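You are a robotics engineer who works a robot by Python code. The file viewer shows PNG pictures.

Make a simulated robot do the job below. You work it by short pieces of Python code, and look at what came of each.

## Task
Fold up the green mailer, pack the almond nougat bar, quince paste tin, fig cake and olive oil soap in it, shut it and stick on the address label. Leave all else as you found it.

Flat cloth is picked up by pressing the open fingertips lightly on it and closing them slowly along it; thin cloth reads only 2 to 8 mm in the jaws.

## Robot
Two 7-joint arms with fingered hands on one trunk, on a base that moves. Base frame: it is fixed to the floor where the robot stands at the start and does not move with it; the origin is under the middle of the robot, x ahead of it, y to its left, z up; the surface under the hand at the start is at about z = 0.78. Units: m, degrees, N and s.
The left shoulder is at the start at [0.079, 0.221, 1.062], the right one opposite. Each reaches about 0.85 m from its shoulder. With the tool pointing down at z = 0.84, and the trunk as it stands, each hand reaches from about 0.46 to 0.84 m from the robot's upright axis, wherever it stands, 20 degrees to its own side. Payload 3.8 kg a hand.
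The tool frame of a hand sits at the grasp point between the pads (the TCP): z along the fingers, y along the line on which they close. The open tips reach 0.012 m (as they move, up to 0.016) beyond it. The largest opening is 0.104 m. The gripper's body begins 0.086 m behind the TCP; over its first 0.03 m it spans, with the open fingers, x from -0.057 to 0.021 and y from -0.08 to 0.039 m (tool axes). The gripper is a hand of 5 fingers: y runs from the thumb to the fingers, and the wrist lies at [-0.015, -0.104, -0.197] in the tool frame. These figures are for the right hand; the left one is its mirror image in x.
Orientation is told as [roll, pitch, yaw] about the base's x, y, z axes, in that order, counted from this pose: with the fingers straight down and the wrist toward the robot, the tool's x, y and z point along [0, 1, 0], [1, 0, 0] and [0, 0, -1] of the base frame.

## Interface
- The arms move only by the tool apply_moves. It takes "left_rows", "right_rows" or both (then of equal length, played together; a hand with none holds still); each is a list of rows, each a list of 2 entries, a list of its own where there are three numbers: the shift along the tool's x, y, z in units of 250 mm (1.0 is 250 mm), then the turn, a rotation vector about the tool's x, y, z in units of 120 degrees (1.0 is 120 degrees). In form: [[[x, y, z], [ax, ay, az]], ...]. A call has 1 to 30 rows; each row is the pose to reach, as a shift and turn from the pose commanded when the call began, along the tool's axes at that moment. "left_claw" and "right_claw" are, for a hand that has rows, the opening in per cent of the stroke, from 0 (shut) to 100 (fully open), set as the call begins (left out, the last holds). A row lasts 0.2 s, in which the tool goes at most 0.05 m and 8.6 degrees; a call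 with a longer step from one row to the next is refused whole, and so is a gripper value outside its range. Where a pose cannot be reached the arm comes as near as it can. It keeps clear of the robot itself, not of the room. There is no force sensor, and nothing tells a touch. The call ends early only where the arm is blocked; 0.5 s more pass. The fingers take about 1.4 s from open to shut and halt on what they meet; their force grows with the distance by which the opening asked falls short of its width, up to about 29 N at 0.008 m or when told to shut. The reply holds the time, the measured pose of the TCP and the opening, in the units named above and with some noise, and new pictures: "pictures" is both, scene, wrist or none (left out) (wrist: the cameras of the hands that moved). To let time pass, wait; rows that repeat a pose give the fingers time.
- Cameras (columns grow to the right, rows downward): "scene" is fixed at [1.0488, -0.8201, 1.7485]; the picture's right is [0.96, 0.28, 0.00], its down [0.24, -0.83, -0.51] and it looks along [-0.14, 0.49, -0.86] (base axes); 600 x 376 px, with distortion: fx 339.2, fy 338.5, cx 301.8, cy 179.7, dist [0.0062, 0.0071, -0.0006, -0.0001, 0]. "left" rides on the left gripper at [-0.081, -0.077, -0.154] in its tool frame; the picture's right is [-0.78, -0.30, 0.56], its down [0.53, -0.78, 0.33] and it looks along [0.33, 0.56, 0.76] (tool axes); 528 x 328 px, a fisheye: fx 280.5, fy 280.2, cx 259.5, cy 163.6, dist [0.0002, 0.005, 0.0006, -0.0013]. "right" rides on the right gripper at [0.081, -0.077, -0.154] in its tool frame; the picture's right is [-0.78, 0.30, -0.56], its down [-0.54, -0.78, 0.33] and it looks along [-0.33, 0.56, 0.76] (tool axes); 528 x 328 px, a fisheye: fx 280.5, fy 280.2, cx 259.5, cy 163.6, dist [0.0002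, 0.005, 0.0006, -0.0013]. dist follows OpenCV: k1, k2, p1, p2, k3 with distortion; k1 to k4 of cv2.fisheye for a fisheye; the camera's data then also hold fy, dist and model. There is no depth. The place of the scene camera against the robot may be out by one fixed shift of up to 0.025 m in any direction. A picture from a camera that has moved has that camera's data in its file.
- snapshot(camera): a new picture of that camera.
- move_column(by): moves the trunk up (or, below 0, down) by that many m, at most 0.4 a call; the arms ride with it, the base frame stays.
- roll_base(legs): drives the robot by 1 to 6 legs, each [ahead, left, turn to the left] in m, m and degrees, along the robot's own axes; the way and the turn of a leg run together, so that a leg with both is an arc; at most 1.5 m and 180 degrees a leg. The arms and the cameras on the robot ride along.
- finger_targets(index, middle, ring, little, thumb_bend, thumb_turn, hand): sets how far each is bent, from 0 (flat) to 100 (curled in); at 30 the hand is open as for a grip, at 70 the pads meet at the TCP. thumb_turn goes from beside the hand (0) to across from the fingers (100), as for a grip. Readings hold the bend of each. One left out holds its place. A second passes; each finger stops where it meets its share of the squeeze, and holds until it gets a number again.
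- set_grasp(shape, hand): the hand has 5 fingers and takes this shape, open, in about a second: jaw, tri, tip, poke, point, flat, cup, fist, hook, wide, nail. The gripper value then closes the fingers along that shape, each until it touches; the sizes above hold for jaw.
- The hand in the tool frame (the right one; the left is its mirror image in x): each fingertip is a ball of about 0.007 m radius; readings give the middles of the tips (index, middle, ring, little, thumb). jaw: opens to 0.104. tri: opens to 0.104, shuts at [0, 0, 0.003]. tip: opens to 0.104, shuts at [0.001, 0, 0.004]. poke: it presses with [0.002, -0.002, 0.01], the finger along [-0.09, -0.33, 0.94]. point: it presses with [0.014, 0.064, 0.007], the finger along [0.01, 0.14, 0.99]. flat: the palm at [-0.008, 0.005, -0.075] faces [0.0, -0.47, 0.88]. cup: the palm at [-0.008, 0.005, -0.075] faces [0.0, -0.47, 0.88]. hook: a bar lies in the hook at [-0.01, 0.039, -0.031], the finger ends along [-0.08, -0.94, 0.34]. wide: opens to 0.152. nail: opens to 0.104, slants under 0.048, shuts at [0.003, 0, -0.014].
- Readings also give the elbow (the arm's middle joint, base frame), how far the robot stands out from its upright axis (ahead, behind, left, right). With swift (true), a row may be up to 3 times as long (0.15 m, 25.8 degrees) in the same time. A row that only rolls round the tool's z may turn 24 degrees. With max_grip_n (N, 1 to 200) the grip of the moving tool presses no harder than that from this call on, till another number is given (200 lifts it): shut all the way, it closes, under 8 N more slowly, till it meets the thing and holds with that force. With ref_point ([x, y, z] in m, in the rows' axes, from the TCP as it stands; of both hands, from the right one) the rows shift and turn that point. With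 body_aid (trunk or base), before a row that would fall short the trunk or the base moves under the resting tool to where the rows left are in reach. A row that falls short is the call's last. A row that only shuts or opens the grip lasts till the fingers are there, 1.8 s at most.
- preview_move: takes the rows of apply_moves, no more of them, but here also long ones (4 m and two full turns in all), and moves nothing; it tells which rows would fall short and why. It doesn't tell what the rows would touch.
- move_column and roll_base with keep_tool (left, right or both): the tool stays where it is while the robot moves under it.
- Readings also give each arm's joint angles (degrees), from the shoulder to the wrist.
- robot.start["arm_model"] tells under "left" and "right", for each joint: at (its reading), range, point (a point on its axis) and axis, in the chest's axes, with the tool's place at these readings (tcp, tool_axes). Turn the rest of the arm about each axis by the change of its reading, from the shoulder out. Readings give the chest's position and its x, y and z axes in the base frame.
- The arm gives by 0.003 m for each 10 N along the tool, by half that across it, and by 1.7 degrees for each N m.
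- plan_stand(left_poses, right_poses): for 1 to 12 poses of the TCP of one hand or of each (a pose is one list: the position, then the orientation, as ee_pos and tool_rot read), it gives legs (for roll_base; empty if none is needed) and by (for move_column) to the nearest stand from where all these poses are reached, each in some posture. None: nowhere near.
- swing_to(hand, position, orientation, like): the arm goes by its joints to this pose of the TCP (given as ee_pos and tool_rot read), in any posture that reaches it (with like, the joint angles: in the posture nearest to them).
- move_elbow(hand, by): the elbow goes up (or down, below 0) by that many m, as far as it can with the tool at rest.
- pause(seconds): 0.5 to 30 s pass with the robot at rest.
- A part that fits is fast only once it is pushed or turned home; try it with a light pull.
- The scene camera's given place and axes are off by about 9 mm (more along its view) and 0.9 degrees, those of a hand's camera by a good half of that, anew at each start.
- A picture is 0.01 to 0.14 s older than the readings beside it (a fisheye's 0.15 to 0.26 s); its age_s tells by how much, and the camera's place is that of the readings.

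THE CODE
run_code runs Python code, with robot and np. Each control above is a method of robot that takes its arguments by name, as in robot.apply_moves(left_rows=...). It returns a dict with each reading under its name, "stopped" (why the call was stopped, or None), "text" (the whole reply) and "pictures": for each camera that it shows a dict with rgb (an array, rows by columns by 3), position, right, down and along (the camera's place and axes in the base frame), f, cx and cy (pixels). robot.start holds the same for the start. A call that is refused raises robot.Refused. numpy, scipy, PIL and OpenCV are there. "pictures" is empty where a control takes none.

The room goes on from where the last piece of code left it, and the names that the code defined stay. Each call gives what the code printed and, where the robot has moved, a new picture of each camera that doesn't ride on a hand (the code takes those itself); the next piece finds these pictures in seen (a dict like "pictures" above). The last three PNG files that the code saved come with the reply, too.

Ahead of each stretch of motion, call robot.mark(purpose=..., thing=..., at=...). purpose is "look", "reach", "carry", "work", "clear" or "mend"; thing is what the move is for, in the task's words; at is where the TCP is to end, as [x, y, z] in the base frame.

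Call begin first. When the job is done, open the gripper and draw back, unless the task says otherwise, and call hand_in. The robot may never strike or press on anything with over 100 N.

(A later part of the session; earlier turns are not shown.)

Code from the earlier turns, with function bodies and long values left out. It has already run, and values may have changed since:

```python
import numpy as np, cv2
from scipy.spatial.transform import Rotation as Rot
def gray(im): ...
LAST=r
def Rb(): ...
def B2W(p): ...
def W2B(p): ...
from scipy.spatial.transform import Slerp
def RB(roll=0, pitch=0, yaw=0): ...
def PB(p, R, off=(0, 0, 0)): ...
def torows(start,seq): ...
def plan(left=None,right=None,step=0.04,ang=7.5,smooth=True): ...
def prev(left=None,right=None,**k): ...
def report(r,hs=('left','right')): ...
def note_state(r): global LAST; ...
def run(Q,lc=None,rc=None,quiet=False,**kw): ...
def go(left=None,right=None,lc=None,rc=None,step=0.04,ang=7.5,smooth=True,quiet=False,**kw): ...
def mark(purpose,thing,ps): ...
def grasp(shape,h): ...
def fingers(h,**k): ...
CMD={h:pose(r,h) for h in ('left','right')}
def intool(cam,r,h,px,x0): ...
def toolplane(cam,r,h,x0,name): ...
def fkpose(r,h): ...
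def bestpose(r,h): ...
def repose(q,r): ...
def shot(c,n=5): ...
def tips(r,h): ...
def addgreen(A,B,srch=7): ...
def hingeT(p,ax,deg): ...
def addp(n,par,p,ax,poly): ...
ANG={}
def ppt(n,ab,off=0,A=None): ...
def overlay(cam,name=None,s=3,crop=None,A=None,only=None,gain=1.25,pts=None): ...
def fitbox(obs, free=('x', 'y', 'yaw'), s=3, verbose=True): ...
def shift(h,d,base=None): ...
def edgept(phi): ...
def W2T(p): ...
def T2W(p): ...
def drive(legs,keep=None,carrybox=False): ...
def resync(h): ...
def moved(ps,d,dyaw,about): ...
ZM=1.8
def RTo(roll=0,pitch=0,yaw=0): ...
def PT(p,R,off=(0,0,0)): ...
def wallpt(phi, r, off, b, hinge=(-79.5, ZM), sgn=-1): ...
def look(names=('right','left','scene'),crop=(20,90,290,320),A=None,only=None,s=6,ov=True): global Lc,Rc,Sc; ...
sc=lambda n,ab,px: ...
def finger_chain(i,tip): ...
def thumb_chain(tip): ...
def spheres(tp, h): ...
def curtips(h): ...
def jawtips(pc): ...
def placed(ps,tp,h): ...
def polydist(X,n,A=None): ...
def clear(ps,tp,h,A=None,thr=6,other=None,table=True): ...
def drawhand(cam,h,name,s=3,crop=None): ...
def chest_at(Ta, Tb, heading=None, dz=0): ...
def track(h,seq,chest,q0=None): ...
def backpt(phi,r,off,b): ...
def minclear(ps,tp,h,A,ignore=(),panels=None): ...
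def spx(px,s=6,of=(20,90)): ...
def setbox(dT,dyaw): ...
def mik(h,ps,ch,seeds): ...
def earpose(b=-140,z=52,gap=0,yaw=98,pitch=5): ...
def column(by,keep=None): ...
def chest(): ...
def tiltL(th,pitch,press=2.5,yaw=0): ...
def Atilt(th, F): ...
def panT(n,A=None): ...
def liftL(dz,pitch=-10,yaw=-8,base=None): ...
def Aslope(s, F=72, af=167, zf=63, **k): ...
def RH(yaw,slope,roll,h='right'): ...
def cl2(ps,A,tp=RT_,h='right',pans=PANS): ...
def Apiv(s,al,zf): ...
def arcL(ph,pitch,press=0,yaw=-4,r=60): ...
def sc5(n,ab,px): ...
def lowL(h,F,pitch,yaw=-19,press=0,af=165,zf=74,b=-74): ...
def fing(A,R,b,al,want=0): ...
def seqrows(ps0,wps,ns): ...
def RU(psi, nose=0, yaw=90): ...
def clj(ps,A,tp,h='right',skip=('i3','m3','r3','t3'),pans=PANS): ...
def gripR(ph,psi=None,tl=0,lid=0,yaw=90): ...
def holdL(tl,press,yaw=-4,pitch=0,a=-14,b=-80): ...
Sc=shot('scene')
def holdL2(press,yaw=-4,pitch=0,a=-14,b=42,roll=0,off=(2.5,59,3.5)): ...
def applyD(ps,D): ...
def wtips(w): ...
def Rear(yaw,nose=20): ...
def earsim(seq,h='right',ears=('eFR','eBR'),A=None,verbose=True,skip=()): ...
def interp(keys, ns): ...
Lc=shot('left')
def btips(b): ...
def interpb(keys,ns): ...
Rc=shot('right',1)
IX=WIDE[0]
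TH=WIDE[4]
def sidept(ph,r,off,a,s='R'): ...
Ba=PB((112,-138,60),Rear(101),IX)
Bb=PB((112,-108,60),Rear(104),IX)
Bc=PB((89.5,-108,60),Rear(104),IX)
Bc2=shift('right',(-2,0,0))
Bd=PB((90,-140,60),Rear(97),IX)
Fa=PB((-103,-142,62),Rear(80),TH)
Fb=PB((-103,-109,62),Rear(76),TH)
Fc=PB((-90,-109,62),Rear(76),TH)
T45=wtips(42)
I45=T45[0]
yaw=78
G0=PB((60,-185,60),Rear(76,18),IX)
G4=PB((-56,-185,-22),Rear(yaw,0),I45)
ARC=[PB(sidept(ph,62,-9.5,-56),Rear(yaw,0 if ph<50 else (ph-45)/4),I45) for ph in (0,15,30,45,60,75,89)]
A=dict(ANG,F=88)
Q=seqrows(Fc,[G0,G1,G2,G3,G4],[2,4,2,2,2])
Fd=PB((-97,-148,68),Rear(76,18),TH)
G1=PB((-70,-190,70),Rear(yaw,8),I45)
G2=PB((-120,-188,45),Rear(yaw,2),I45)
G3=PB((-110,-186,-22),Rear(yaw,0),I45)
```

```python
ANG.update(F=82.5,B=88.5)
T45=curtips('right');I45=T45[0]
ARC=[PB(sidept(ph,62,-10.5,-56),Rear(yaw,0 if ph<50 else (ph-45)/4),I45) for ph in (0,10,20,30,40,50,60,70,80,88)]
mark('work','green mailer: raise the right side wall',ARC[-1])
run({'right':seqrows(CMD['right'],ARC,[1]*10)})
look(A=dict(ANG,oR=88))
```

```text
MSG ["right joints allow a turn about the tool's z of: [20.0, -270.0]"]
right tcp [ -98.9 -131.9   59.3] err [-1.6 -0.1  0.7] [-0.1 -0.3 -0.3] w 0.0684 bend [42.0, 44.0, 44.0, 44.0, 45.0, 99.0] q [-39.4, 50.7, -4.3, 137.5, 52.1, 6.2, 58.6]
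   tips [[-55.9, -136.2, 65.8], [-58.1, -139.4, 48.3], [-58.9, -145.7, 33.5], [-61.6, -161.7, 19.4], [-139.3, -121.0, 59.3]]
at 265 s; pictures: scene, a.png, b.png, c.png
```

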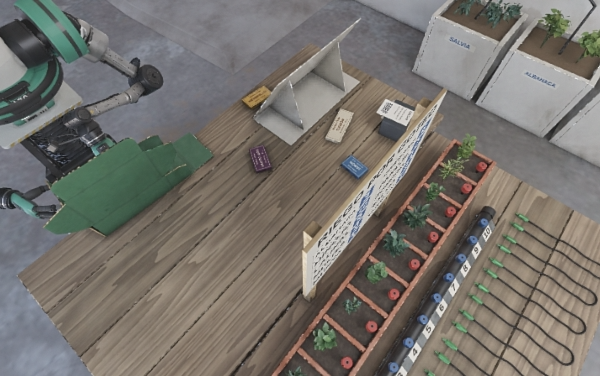

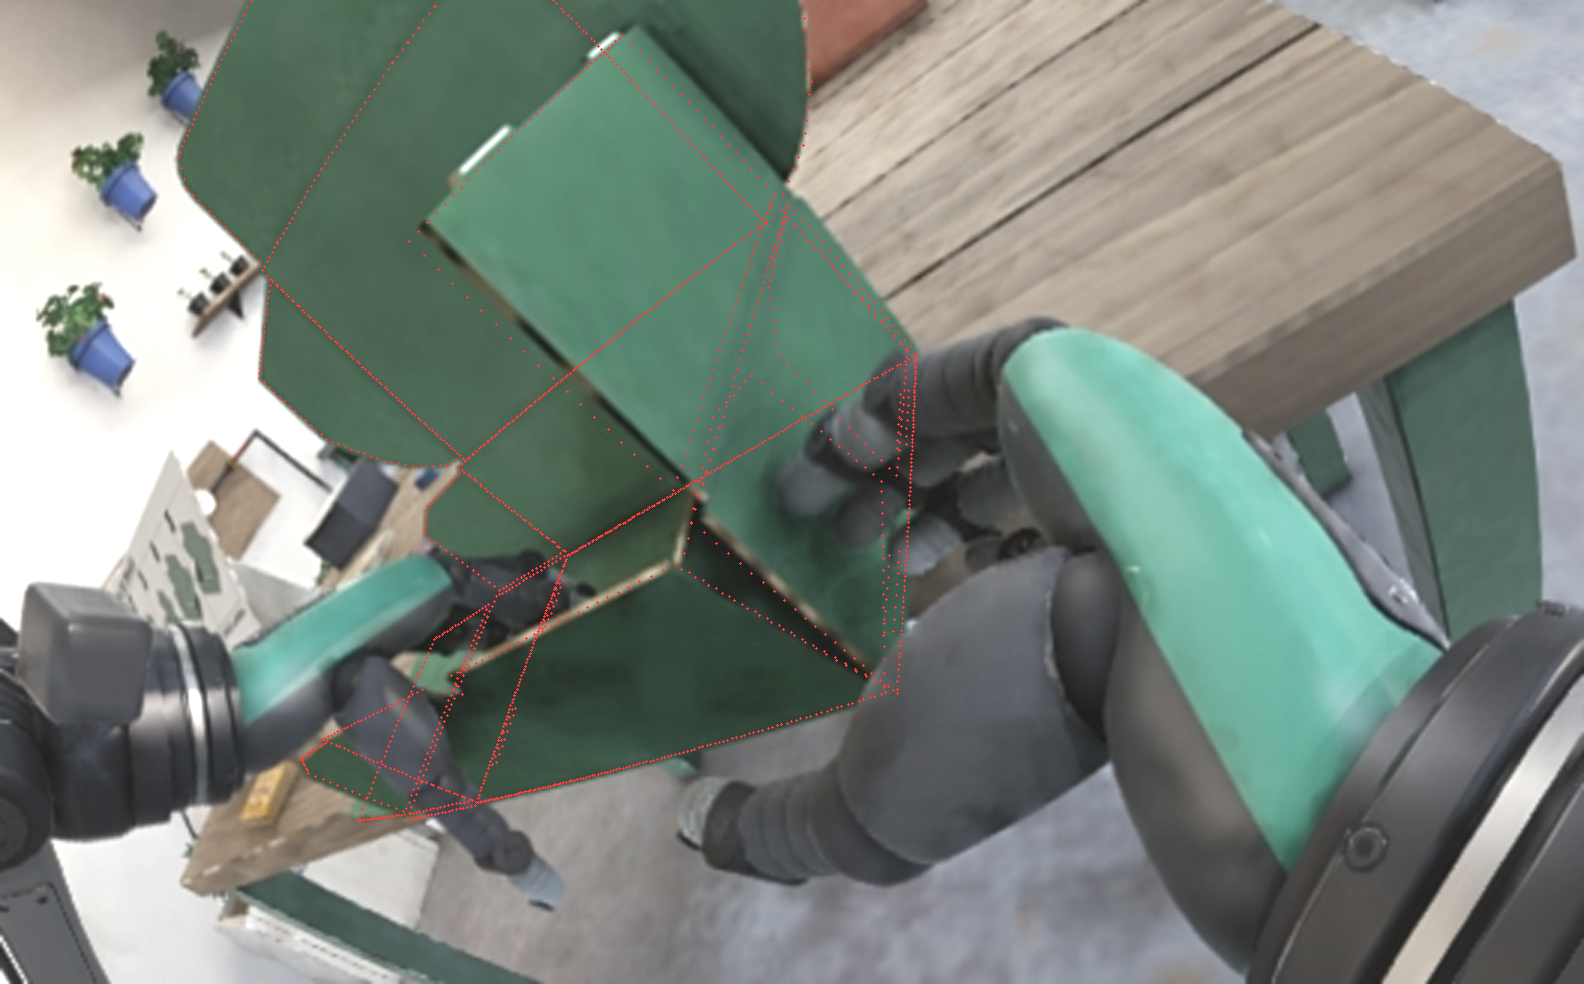

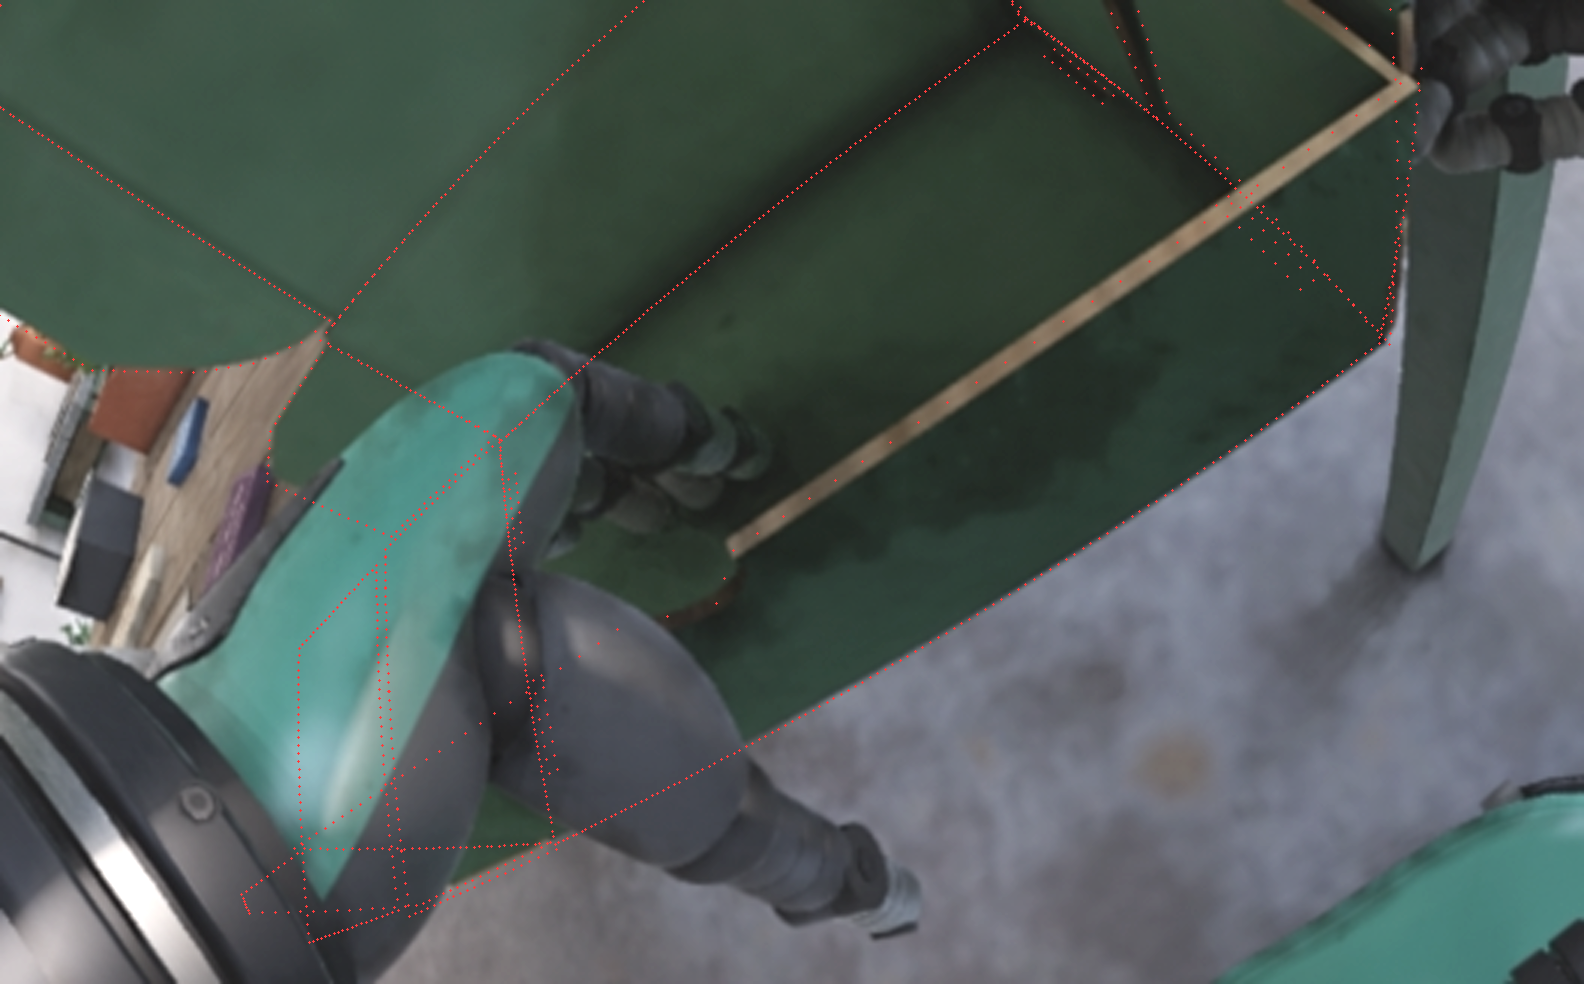

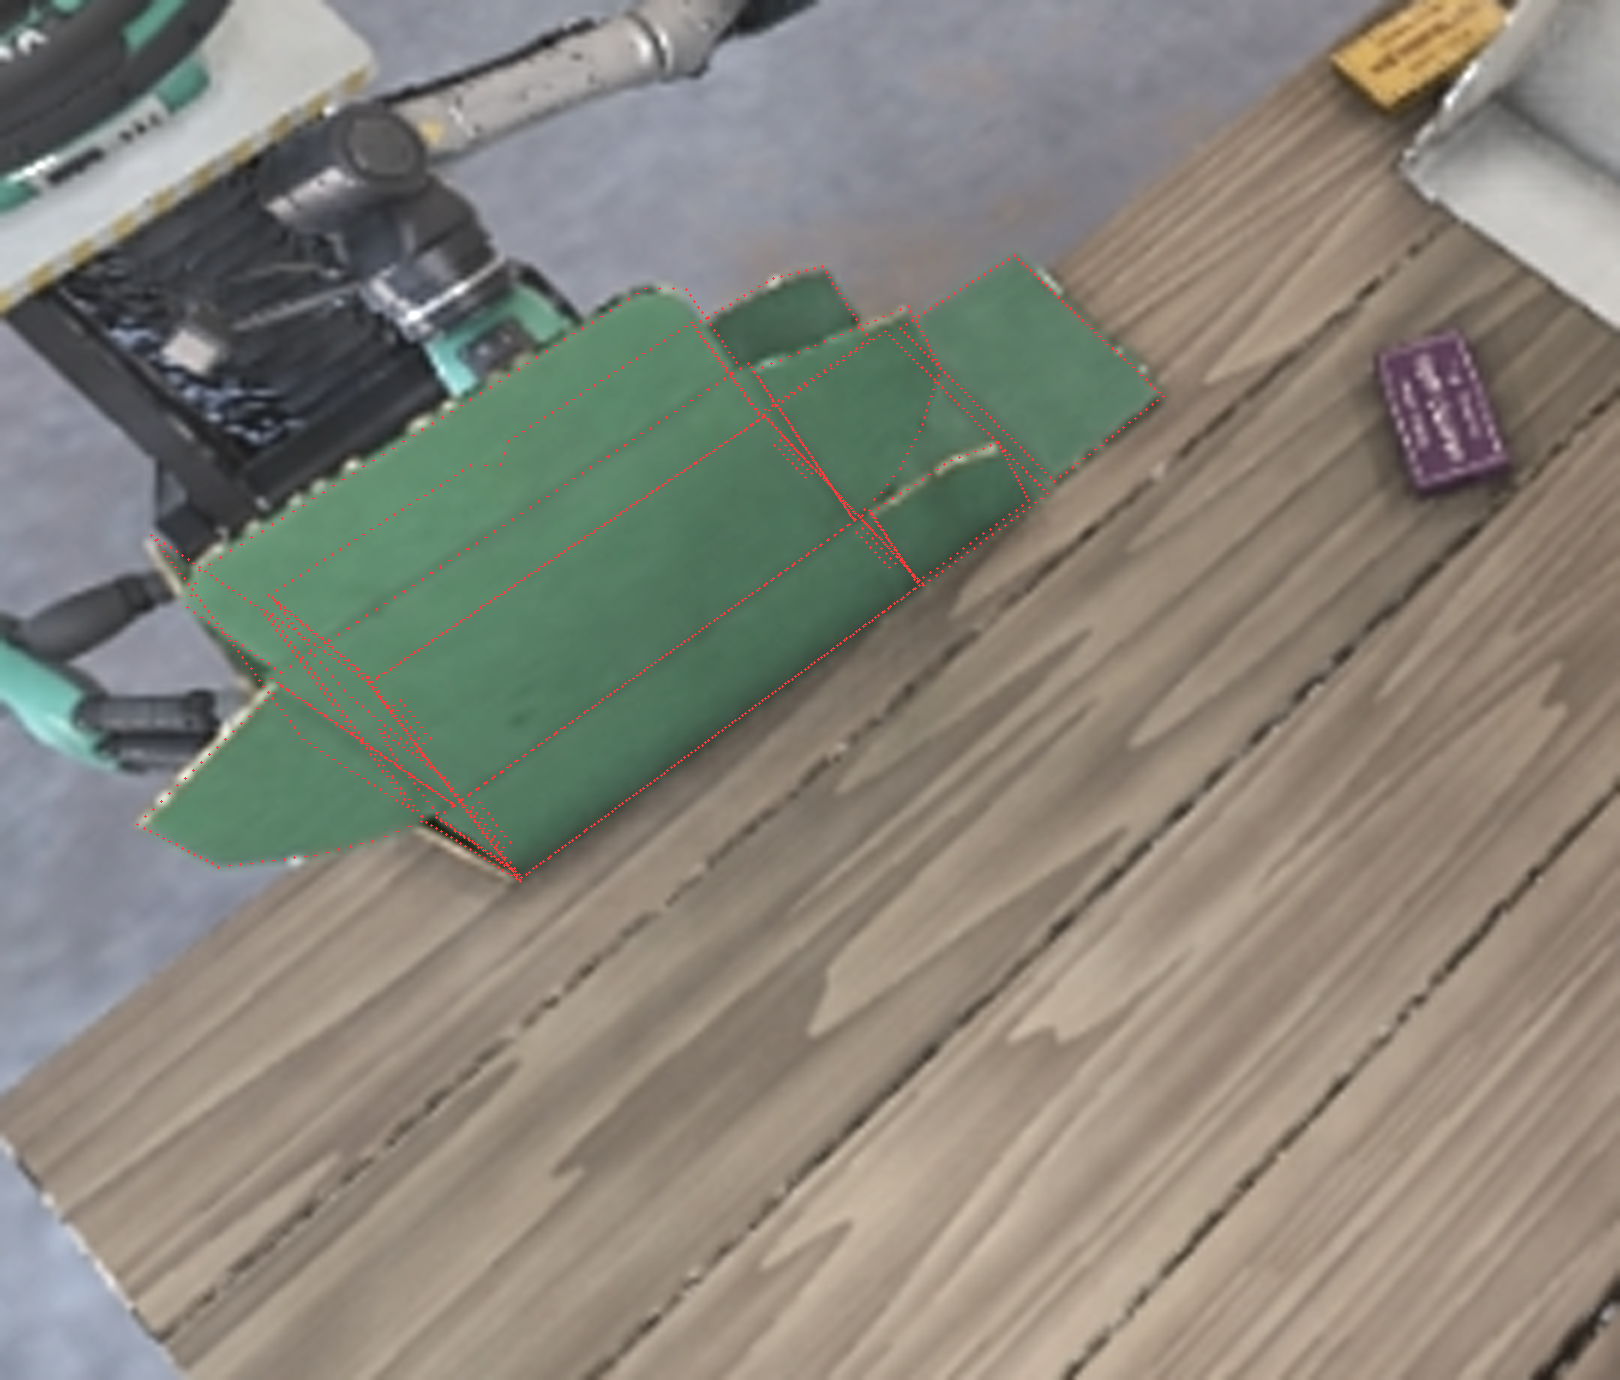

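```python
def rollA(psi,A=None,s='R',o=90):
    A=dict(ANG if A is None else A);A['o'+s]=o;A['s'+s]=psi/2;A['i'+s]=psi/2;return A
def innerpt(psi,rho,off,a,s='R'):
    return ppt('i'+s,(a,(214.5+rho)*(-1 if s=='R' else 1)),off,rollA(psi,s=s))
def rollsim(seq,h='right',s='R',psi=0,other=None):
    for ps,tp in seq:
        X,r,N=placed(ps,tp,h);who=''
        while psi<185:
            d=polydist(X,'i'+s,rollA(psi,s=s))-r
            if d.min()>=0:break
            k=d.argmin();T=panT('i'+s,rollA(psi,s=s));Y=(X[k]-T[:3,3])@T[:3,:3]
            who='%s rho%d side%+d'%(N[k],abs(Y[1])-214.5,np.sign(Y[2]-ZM));psi+=1
        c={k:v for k,v in clear(ps,tp,h,rollA(psi,s=s),thr=7,other=other).items() if k.split('-')[1]!='i'+s}
        print((W2B(ps[0])*1000).round().tolist(),psi,who,c)
T35=wtips(35);I35=T35[0]
RR=lambda p:RB(0,p,90)
aI=-14
E0=PB((-40,-136,100),Slerp([0,1],Rot.from_matrix([CMD['right'][1],RR(-42)]))(0.5).as_matrix(),I35)
E1=PB(innerpt(4,36,-10.5,aI),RR(-42),I35)
EE=[PB(innerpt(ps_,rho,-10.5,aI),RR(p),I35) for ps_,rho,p in ((25,39,-38),(48,42,-33),(70,45,-28),(90,47,-25),(110,49,-24),(130,52,-24))]
EF=PB((aI+6,-119,33),RR(-10),(0,0,3.5))
Q=seqrows(CMD['right'],[E0,E1]+EE,[6,6]+[1]*6)
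QF=seqrows(EE[-1],[EF],[4])
OL=(bestpose(LAST,'left'),curtips('left'),'left')
rollsim([(p,T35) for p in Q]+[(p,wtips(w)) for p,w in zip(QF,(29,23,17,13))],other=OL)
print(np.degrees(Rot.from_matrix(CMD['right'][1].T@RR(-42)).magnitude()))
print(track('right',[E0,E1]+EE+[EF],chest()))
prev(right=[E0,E1]+EE+[EF]);
```

```text
[-91.0, -135.0, 62.0] 0  {'i3-eFR': 6, 'i3-oR': 4}
[-85.0, -139.0, 65.0] 0  {'i3-eFR': 6, 'i3-oR': 4, 'i3-sR': 7}
[-79.0, -142.0, 68.0] 0  {'i3-eFR': 6, 'i3-oR': 4, 'i3-sR': 4}
[-73.0, -146.0, 71.0] 0  {'i3-eFR': 7, 'i3-oR': 5, 'i3-sR': 4}
[-68.0, -149.0, 74.0] 0  {'i3-sR': 5}
[-62.0, -153.0, 77.0] 0  {'i3-sR': 6}
[-53.0, -154.0, 82.0] 0  {}
[-44.0, -155.0, 88.0] 0  {}
[-35.0, -156.0, 93.0] 0  {}
[-26.0, -157.0, 98.0] 1 i3 rho29 side-1 {}
[-17.0, -158.0, 104.0] 4 m2 rho50 side-1 {}
[-8.0, -159.0, 109.0] 6 m2 rho55 side-1 {}
[-8.0, -144.0, 114.0] 23 m3 rho39 side-1 {}
[-8.0, -127.0, 113.0] 47 m3 rho42 side-1 {}
[-8.0, -112.0, 104.0] 69 m3 rho45 side-1 {}
[-8.0, -104.0, 90.0] 89 m3 rho47 side-1 {'t3-eFR': 6, 't3-oR': 4}
[-8.0, -100.0, 73.0] 109 m3 rho49 side-1 {'t3-eFR': 3, 't3-oR': 1}
[-8.0, -103.0, 53.0] 129 m3 rho52 side-1 {'t3-eFR': 5, 't3-oR': 3}
[-8.0, -107.0, 49.0] 142 m3 rho49 side-1 {'t3-eFR': 5, 't3-oR': 3}
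[-8.0, -111.0, 45.0] 156 m3 rho48 side-1 {'t3-eFR': 4, 't3-oR': 2}
[-8.0, -115.0, 41.0] 170 i3 rho48 side-1 {'t3-eFR': 3, 't3-oR': 1}
[-8.0, -120.0, 36.0] 180 l3 rho34 side-1 {'i3-eFR': 6, 't3-eFR': 4, 'l3-eBR': 6, 'm3-eBR': 6, 'r3-eBR': 7, 't3-oR': 2, 'i1-sR': 4, 'l1-sR': 5}
101.87787177310182
[(0, 0, [-7, 76, -21, 121, 9, 32, 83]), (0, 0, [35, 67, -37, 107, -34, 56, 93]), (0, 0, [40, 67, -40, 109, -40, 54, 100]), (0, 0, [45, 65, -44, 111, -48, 52, 109]), (0, 0, [50, 63, -48, 112, -57, 51, 116]), (0, 0, [52, 61, -51, 112, -62, 51, 120]), (0, 0, [52, 60, -53, 111, -64, 50, 120]), (0, 0, [50, 59, -53, 110, -64, 50, 117]), (0, 0, [58, 59, -61, 111, -78, 55, 131])]
19 rows: every row is in reach
right fingertips at the last pose, as now bent (base frame): [[0.298, -0.545, 0.819], [0.313, -0.553, 0.819], [0.328, -0.56, 0.823], [0.341, -0.568, 0.836], [0.266, -0.62, 0.806]]
at 267 s; pictures: scene
```

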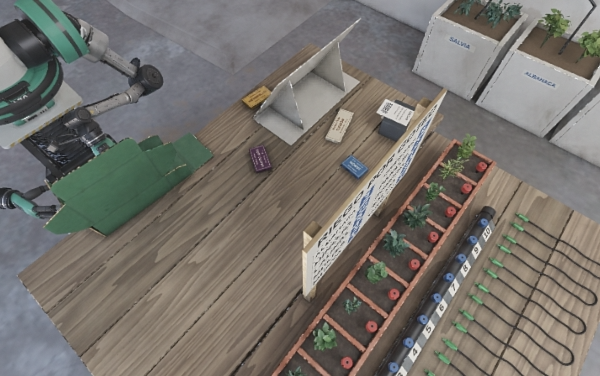

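```python
EE=[shift('right',(0,-1.5,0),p) for p in EE]
mark('work','green mailer: roll the right inner wall over',EE[3])
run({'right':seqrows(CMD['right'],[E0,E1]+EE[:4],[7,7]+[1,2,2,2])},rc=36)
look(A=rollA(88))
```

```text
MSG ["right joints allow a turn about the tool's z of: [30.0, -310.0]"]
right tcp [ -10.2 -105.5   91.7] err [-2.2 -0.4  1.3] [ 0.2 -0.3  0.1] w 0.0553 bend [49.0, 48.0, 49.0, 49.0, 49.0, 100.0] q [53.1, 62.3, -52.5, 113.0, -60.3, 50.4, 118.9]
   tips [[-17.2, -72.8, 103.2], [-0.3, -72.4, 102.8], [16.0, -74.5, 107.4], [32.3, -77.5, 118.8], [-10.4, -136.0, 74.6]]
at 280 s; pictures: scene, a.png, b.png, c.png
```

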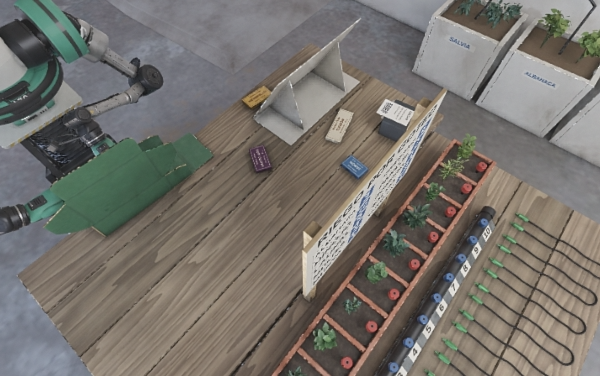

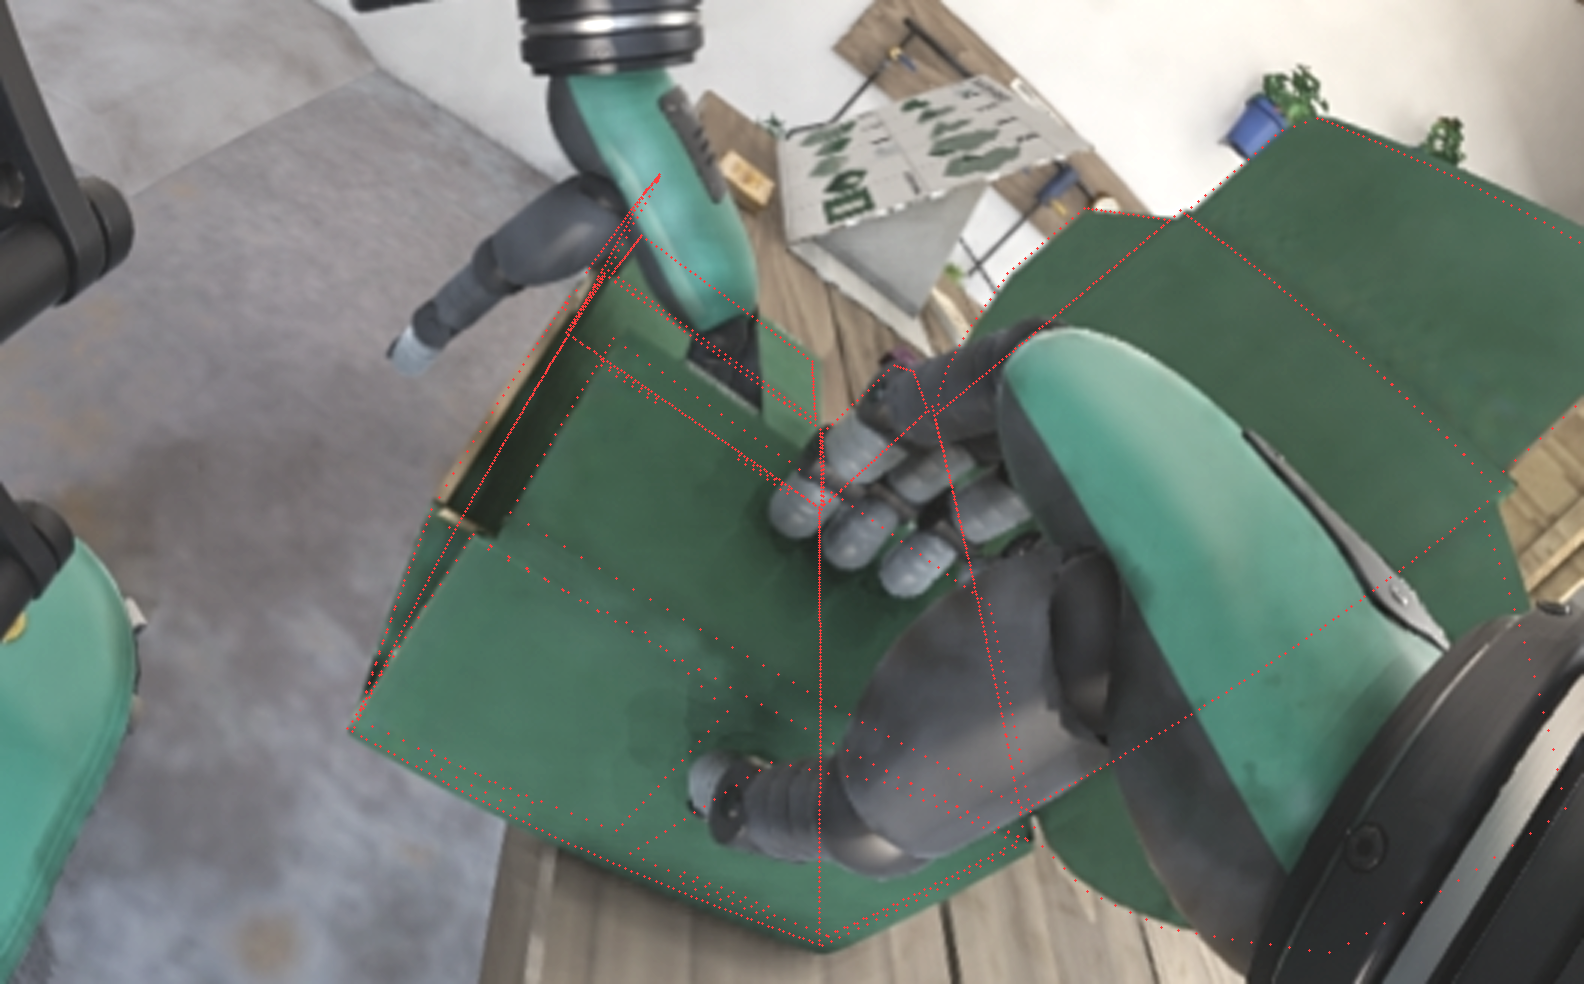

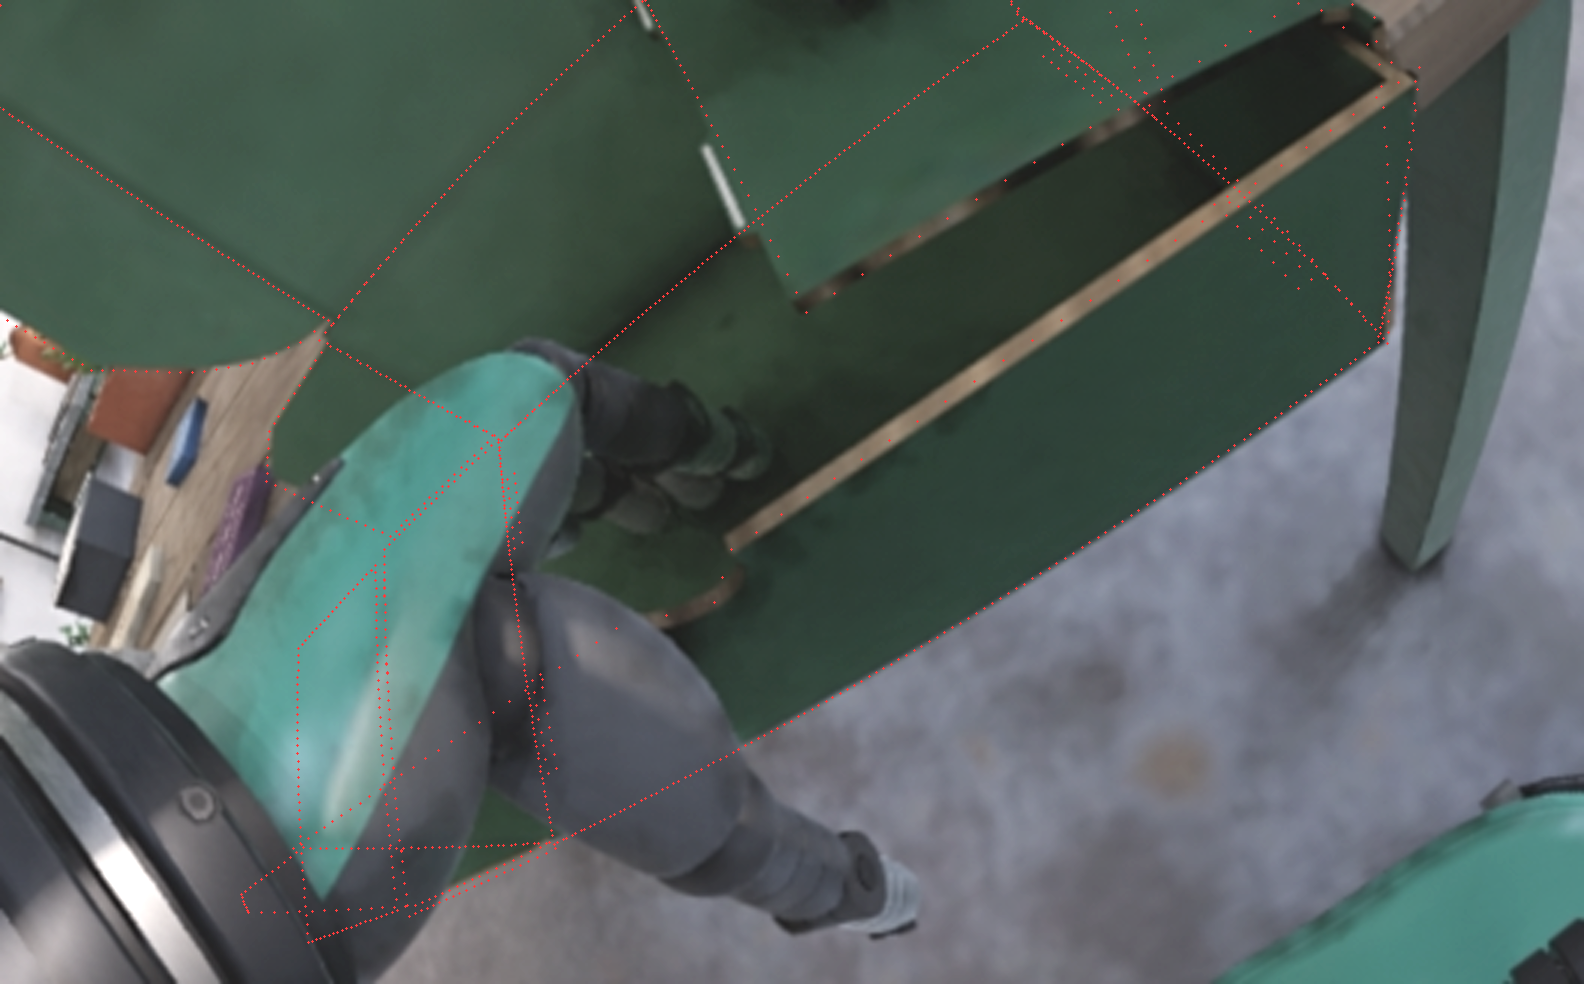

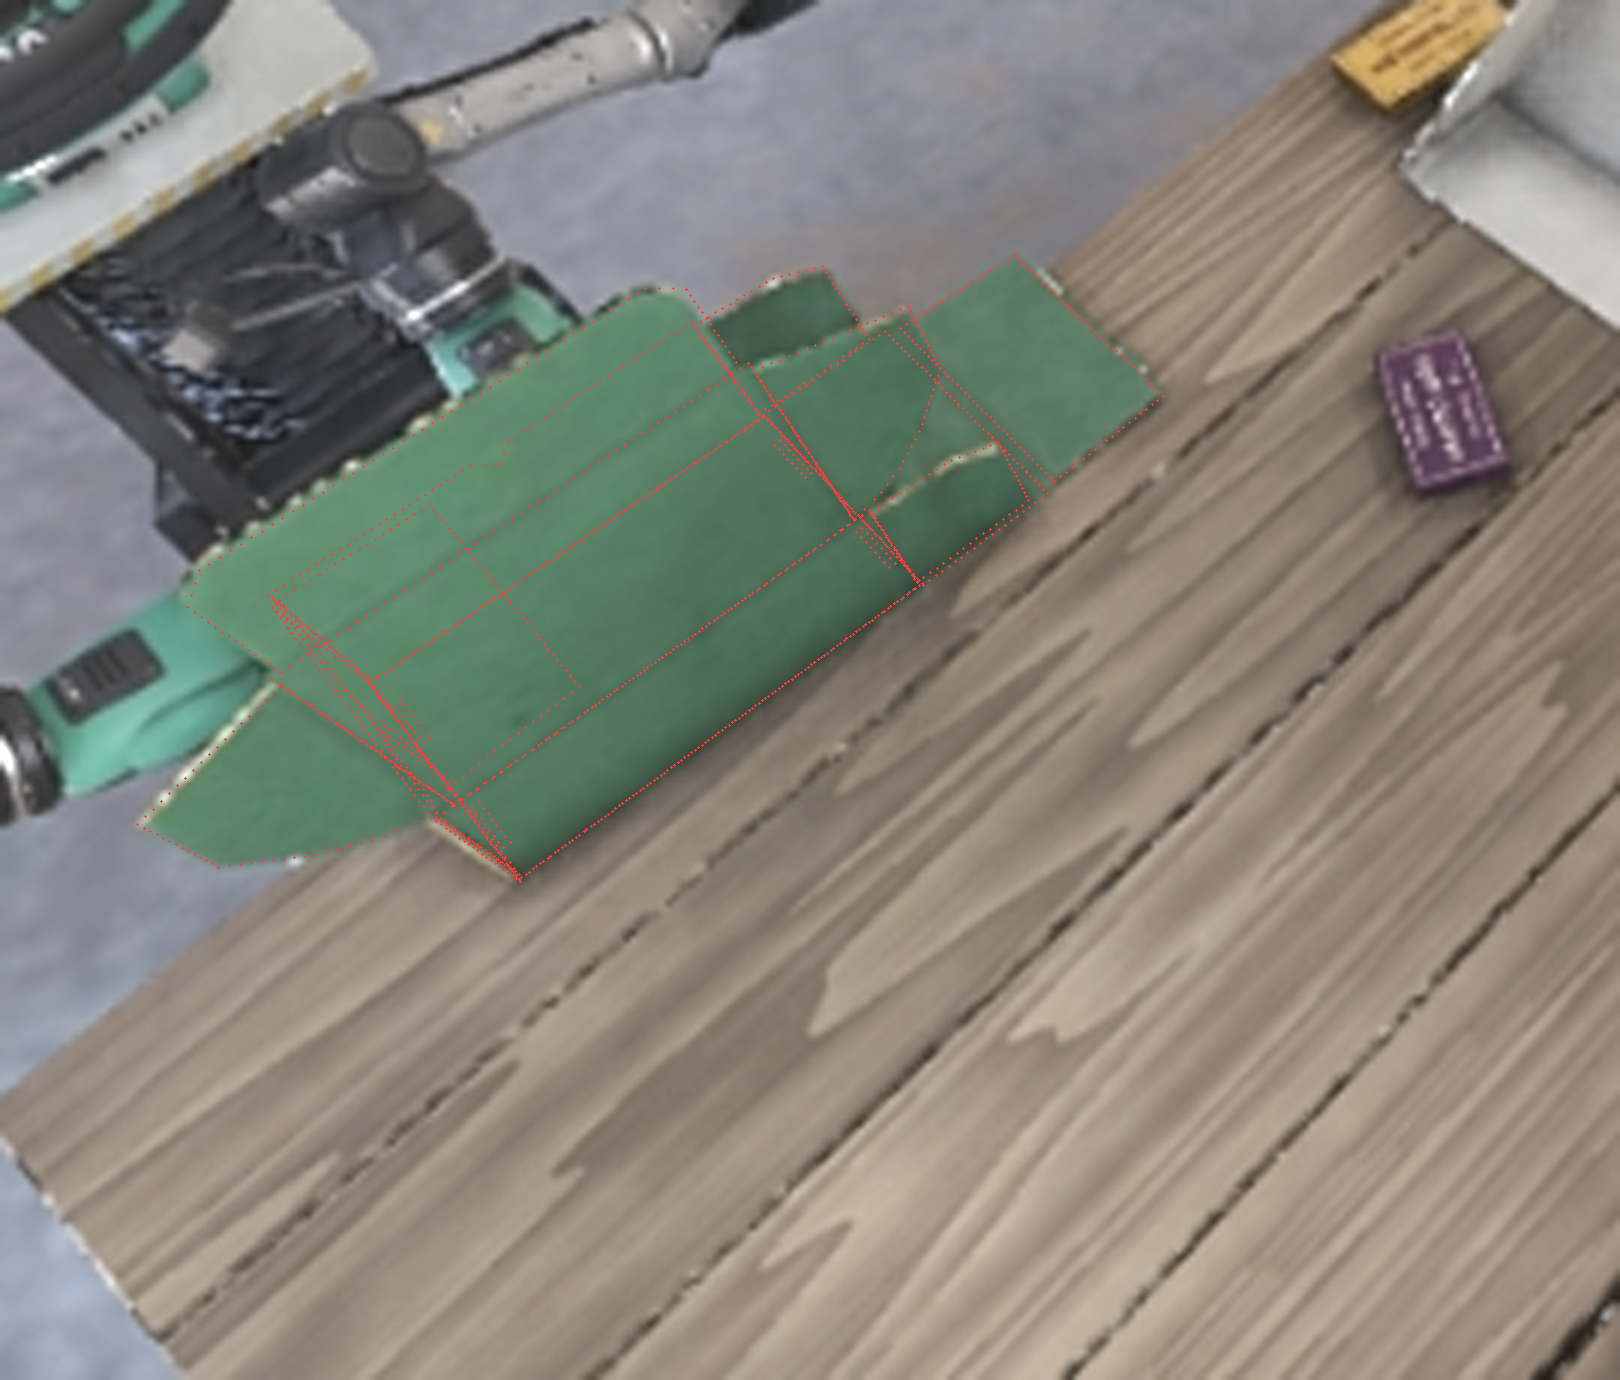

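```python
def look(names=('right','left','scene'),crop=(20,90,290,320),A=None,only=None,s=6,ov=True,n=2):
    global Rc,Lc,Sc
    o=only if ov else []
    if 'right' in names: Rc=shot('right',n);overlay(Rc,'a.png',A=A,only=o)
    if 'left' in names: Lc=shot('left',n);overlay(Lc,'b.png',A=A,only=o)
    if 'scene' in names: Sc=shot('scene',n);overlay(Sc,'c.png',s,crop,A=A,only=o)
EF=PB((aI+6,-119.5,33),RR(-10),(0,0,3.5))
mark('work','green mailer: roll the right inner wall over',EF)
run({'right':seqrows(CMD['right'],EE[4:],[2,2])})
R1=shot('right',1);overlay(R1,'c.png',A=rollA(128))
run({'right':seqrows(CMD['right'],[EF,EF],[4,2])},rc=0,max_grip_n=15)
look(('right','left'),A=rollA(180))
```

```text
MSG ["right joints allow a turn about the tool's z of: [30.0, -310.0]"]
right tcp [  -7.9 -106.    56. ] err [ 0.1 -1.8  3.1] [ 0.1 -0.1 -0.1] w 0.0552 bend [48.0, 48.0, 49.0, 49.0, 49.0, 100.0] q [51.0, 60.5, -54.6, 110.5, -62.5, 48.9, 116.3]
   tips [[-15.0, -72.1, 67.1], [3.6, -72.6, 67.3], [18.2, -73.9, 71.2], [34.6, -76.8, 82.7], [-8.6, -135.9, 39.7]]
MSG ["right joints allow a turn about the tool's z of: [20.0, -320.0]"]
right tcp [  -8.2 -119.3   38.7] err [-0.2  0.9  2.3] [ 0.1 -0.3  0. ] w 0.0421 bend [49.0, 48.0, 50.0, 56.0, 61.0, 100.0] q [58.9, 59.3, -60.8, 111.9, -77.9, 54.8, 130.7]
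   tips [[-15.1, -84.8, 40.8], [2.6, -85.1, 41.0], [18.3, -87.0, 44.4], [33.5, -94.4, 56.6], [-8.6, -138.8, 31.3]]
at 287 s; pictures: scene, c.png, a.png, b.png
```

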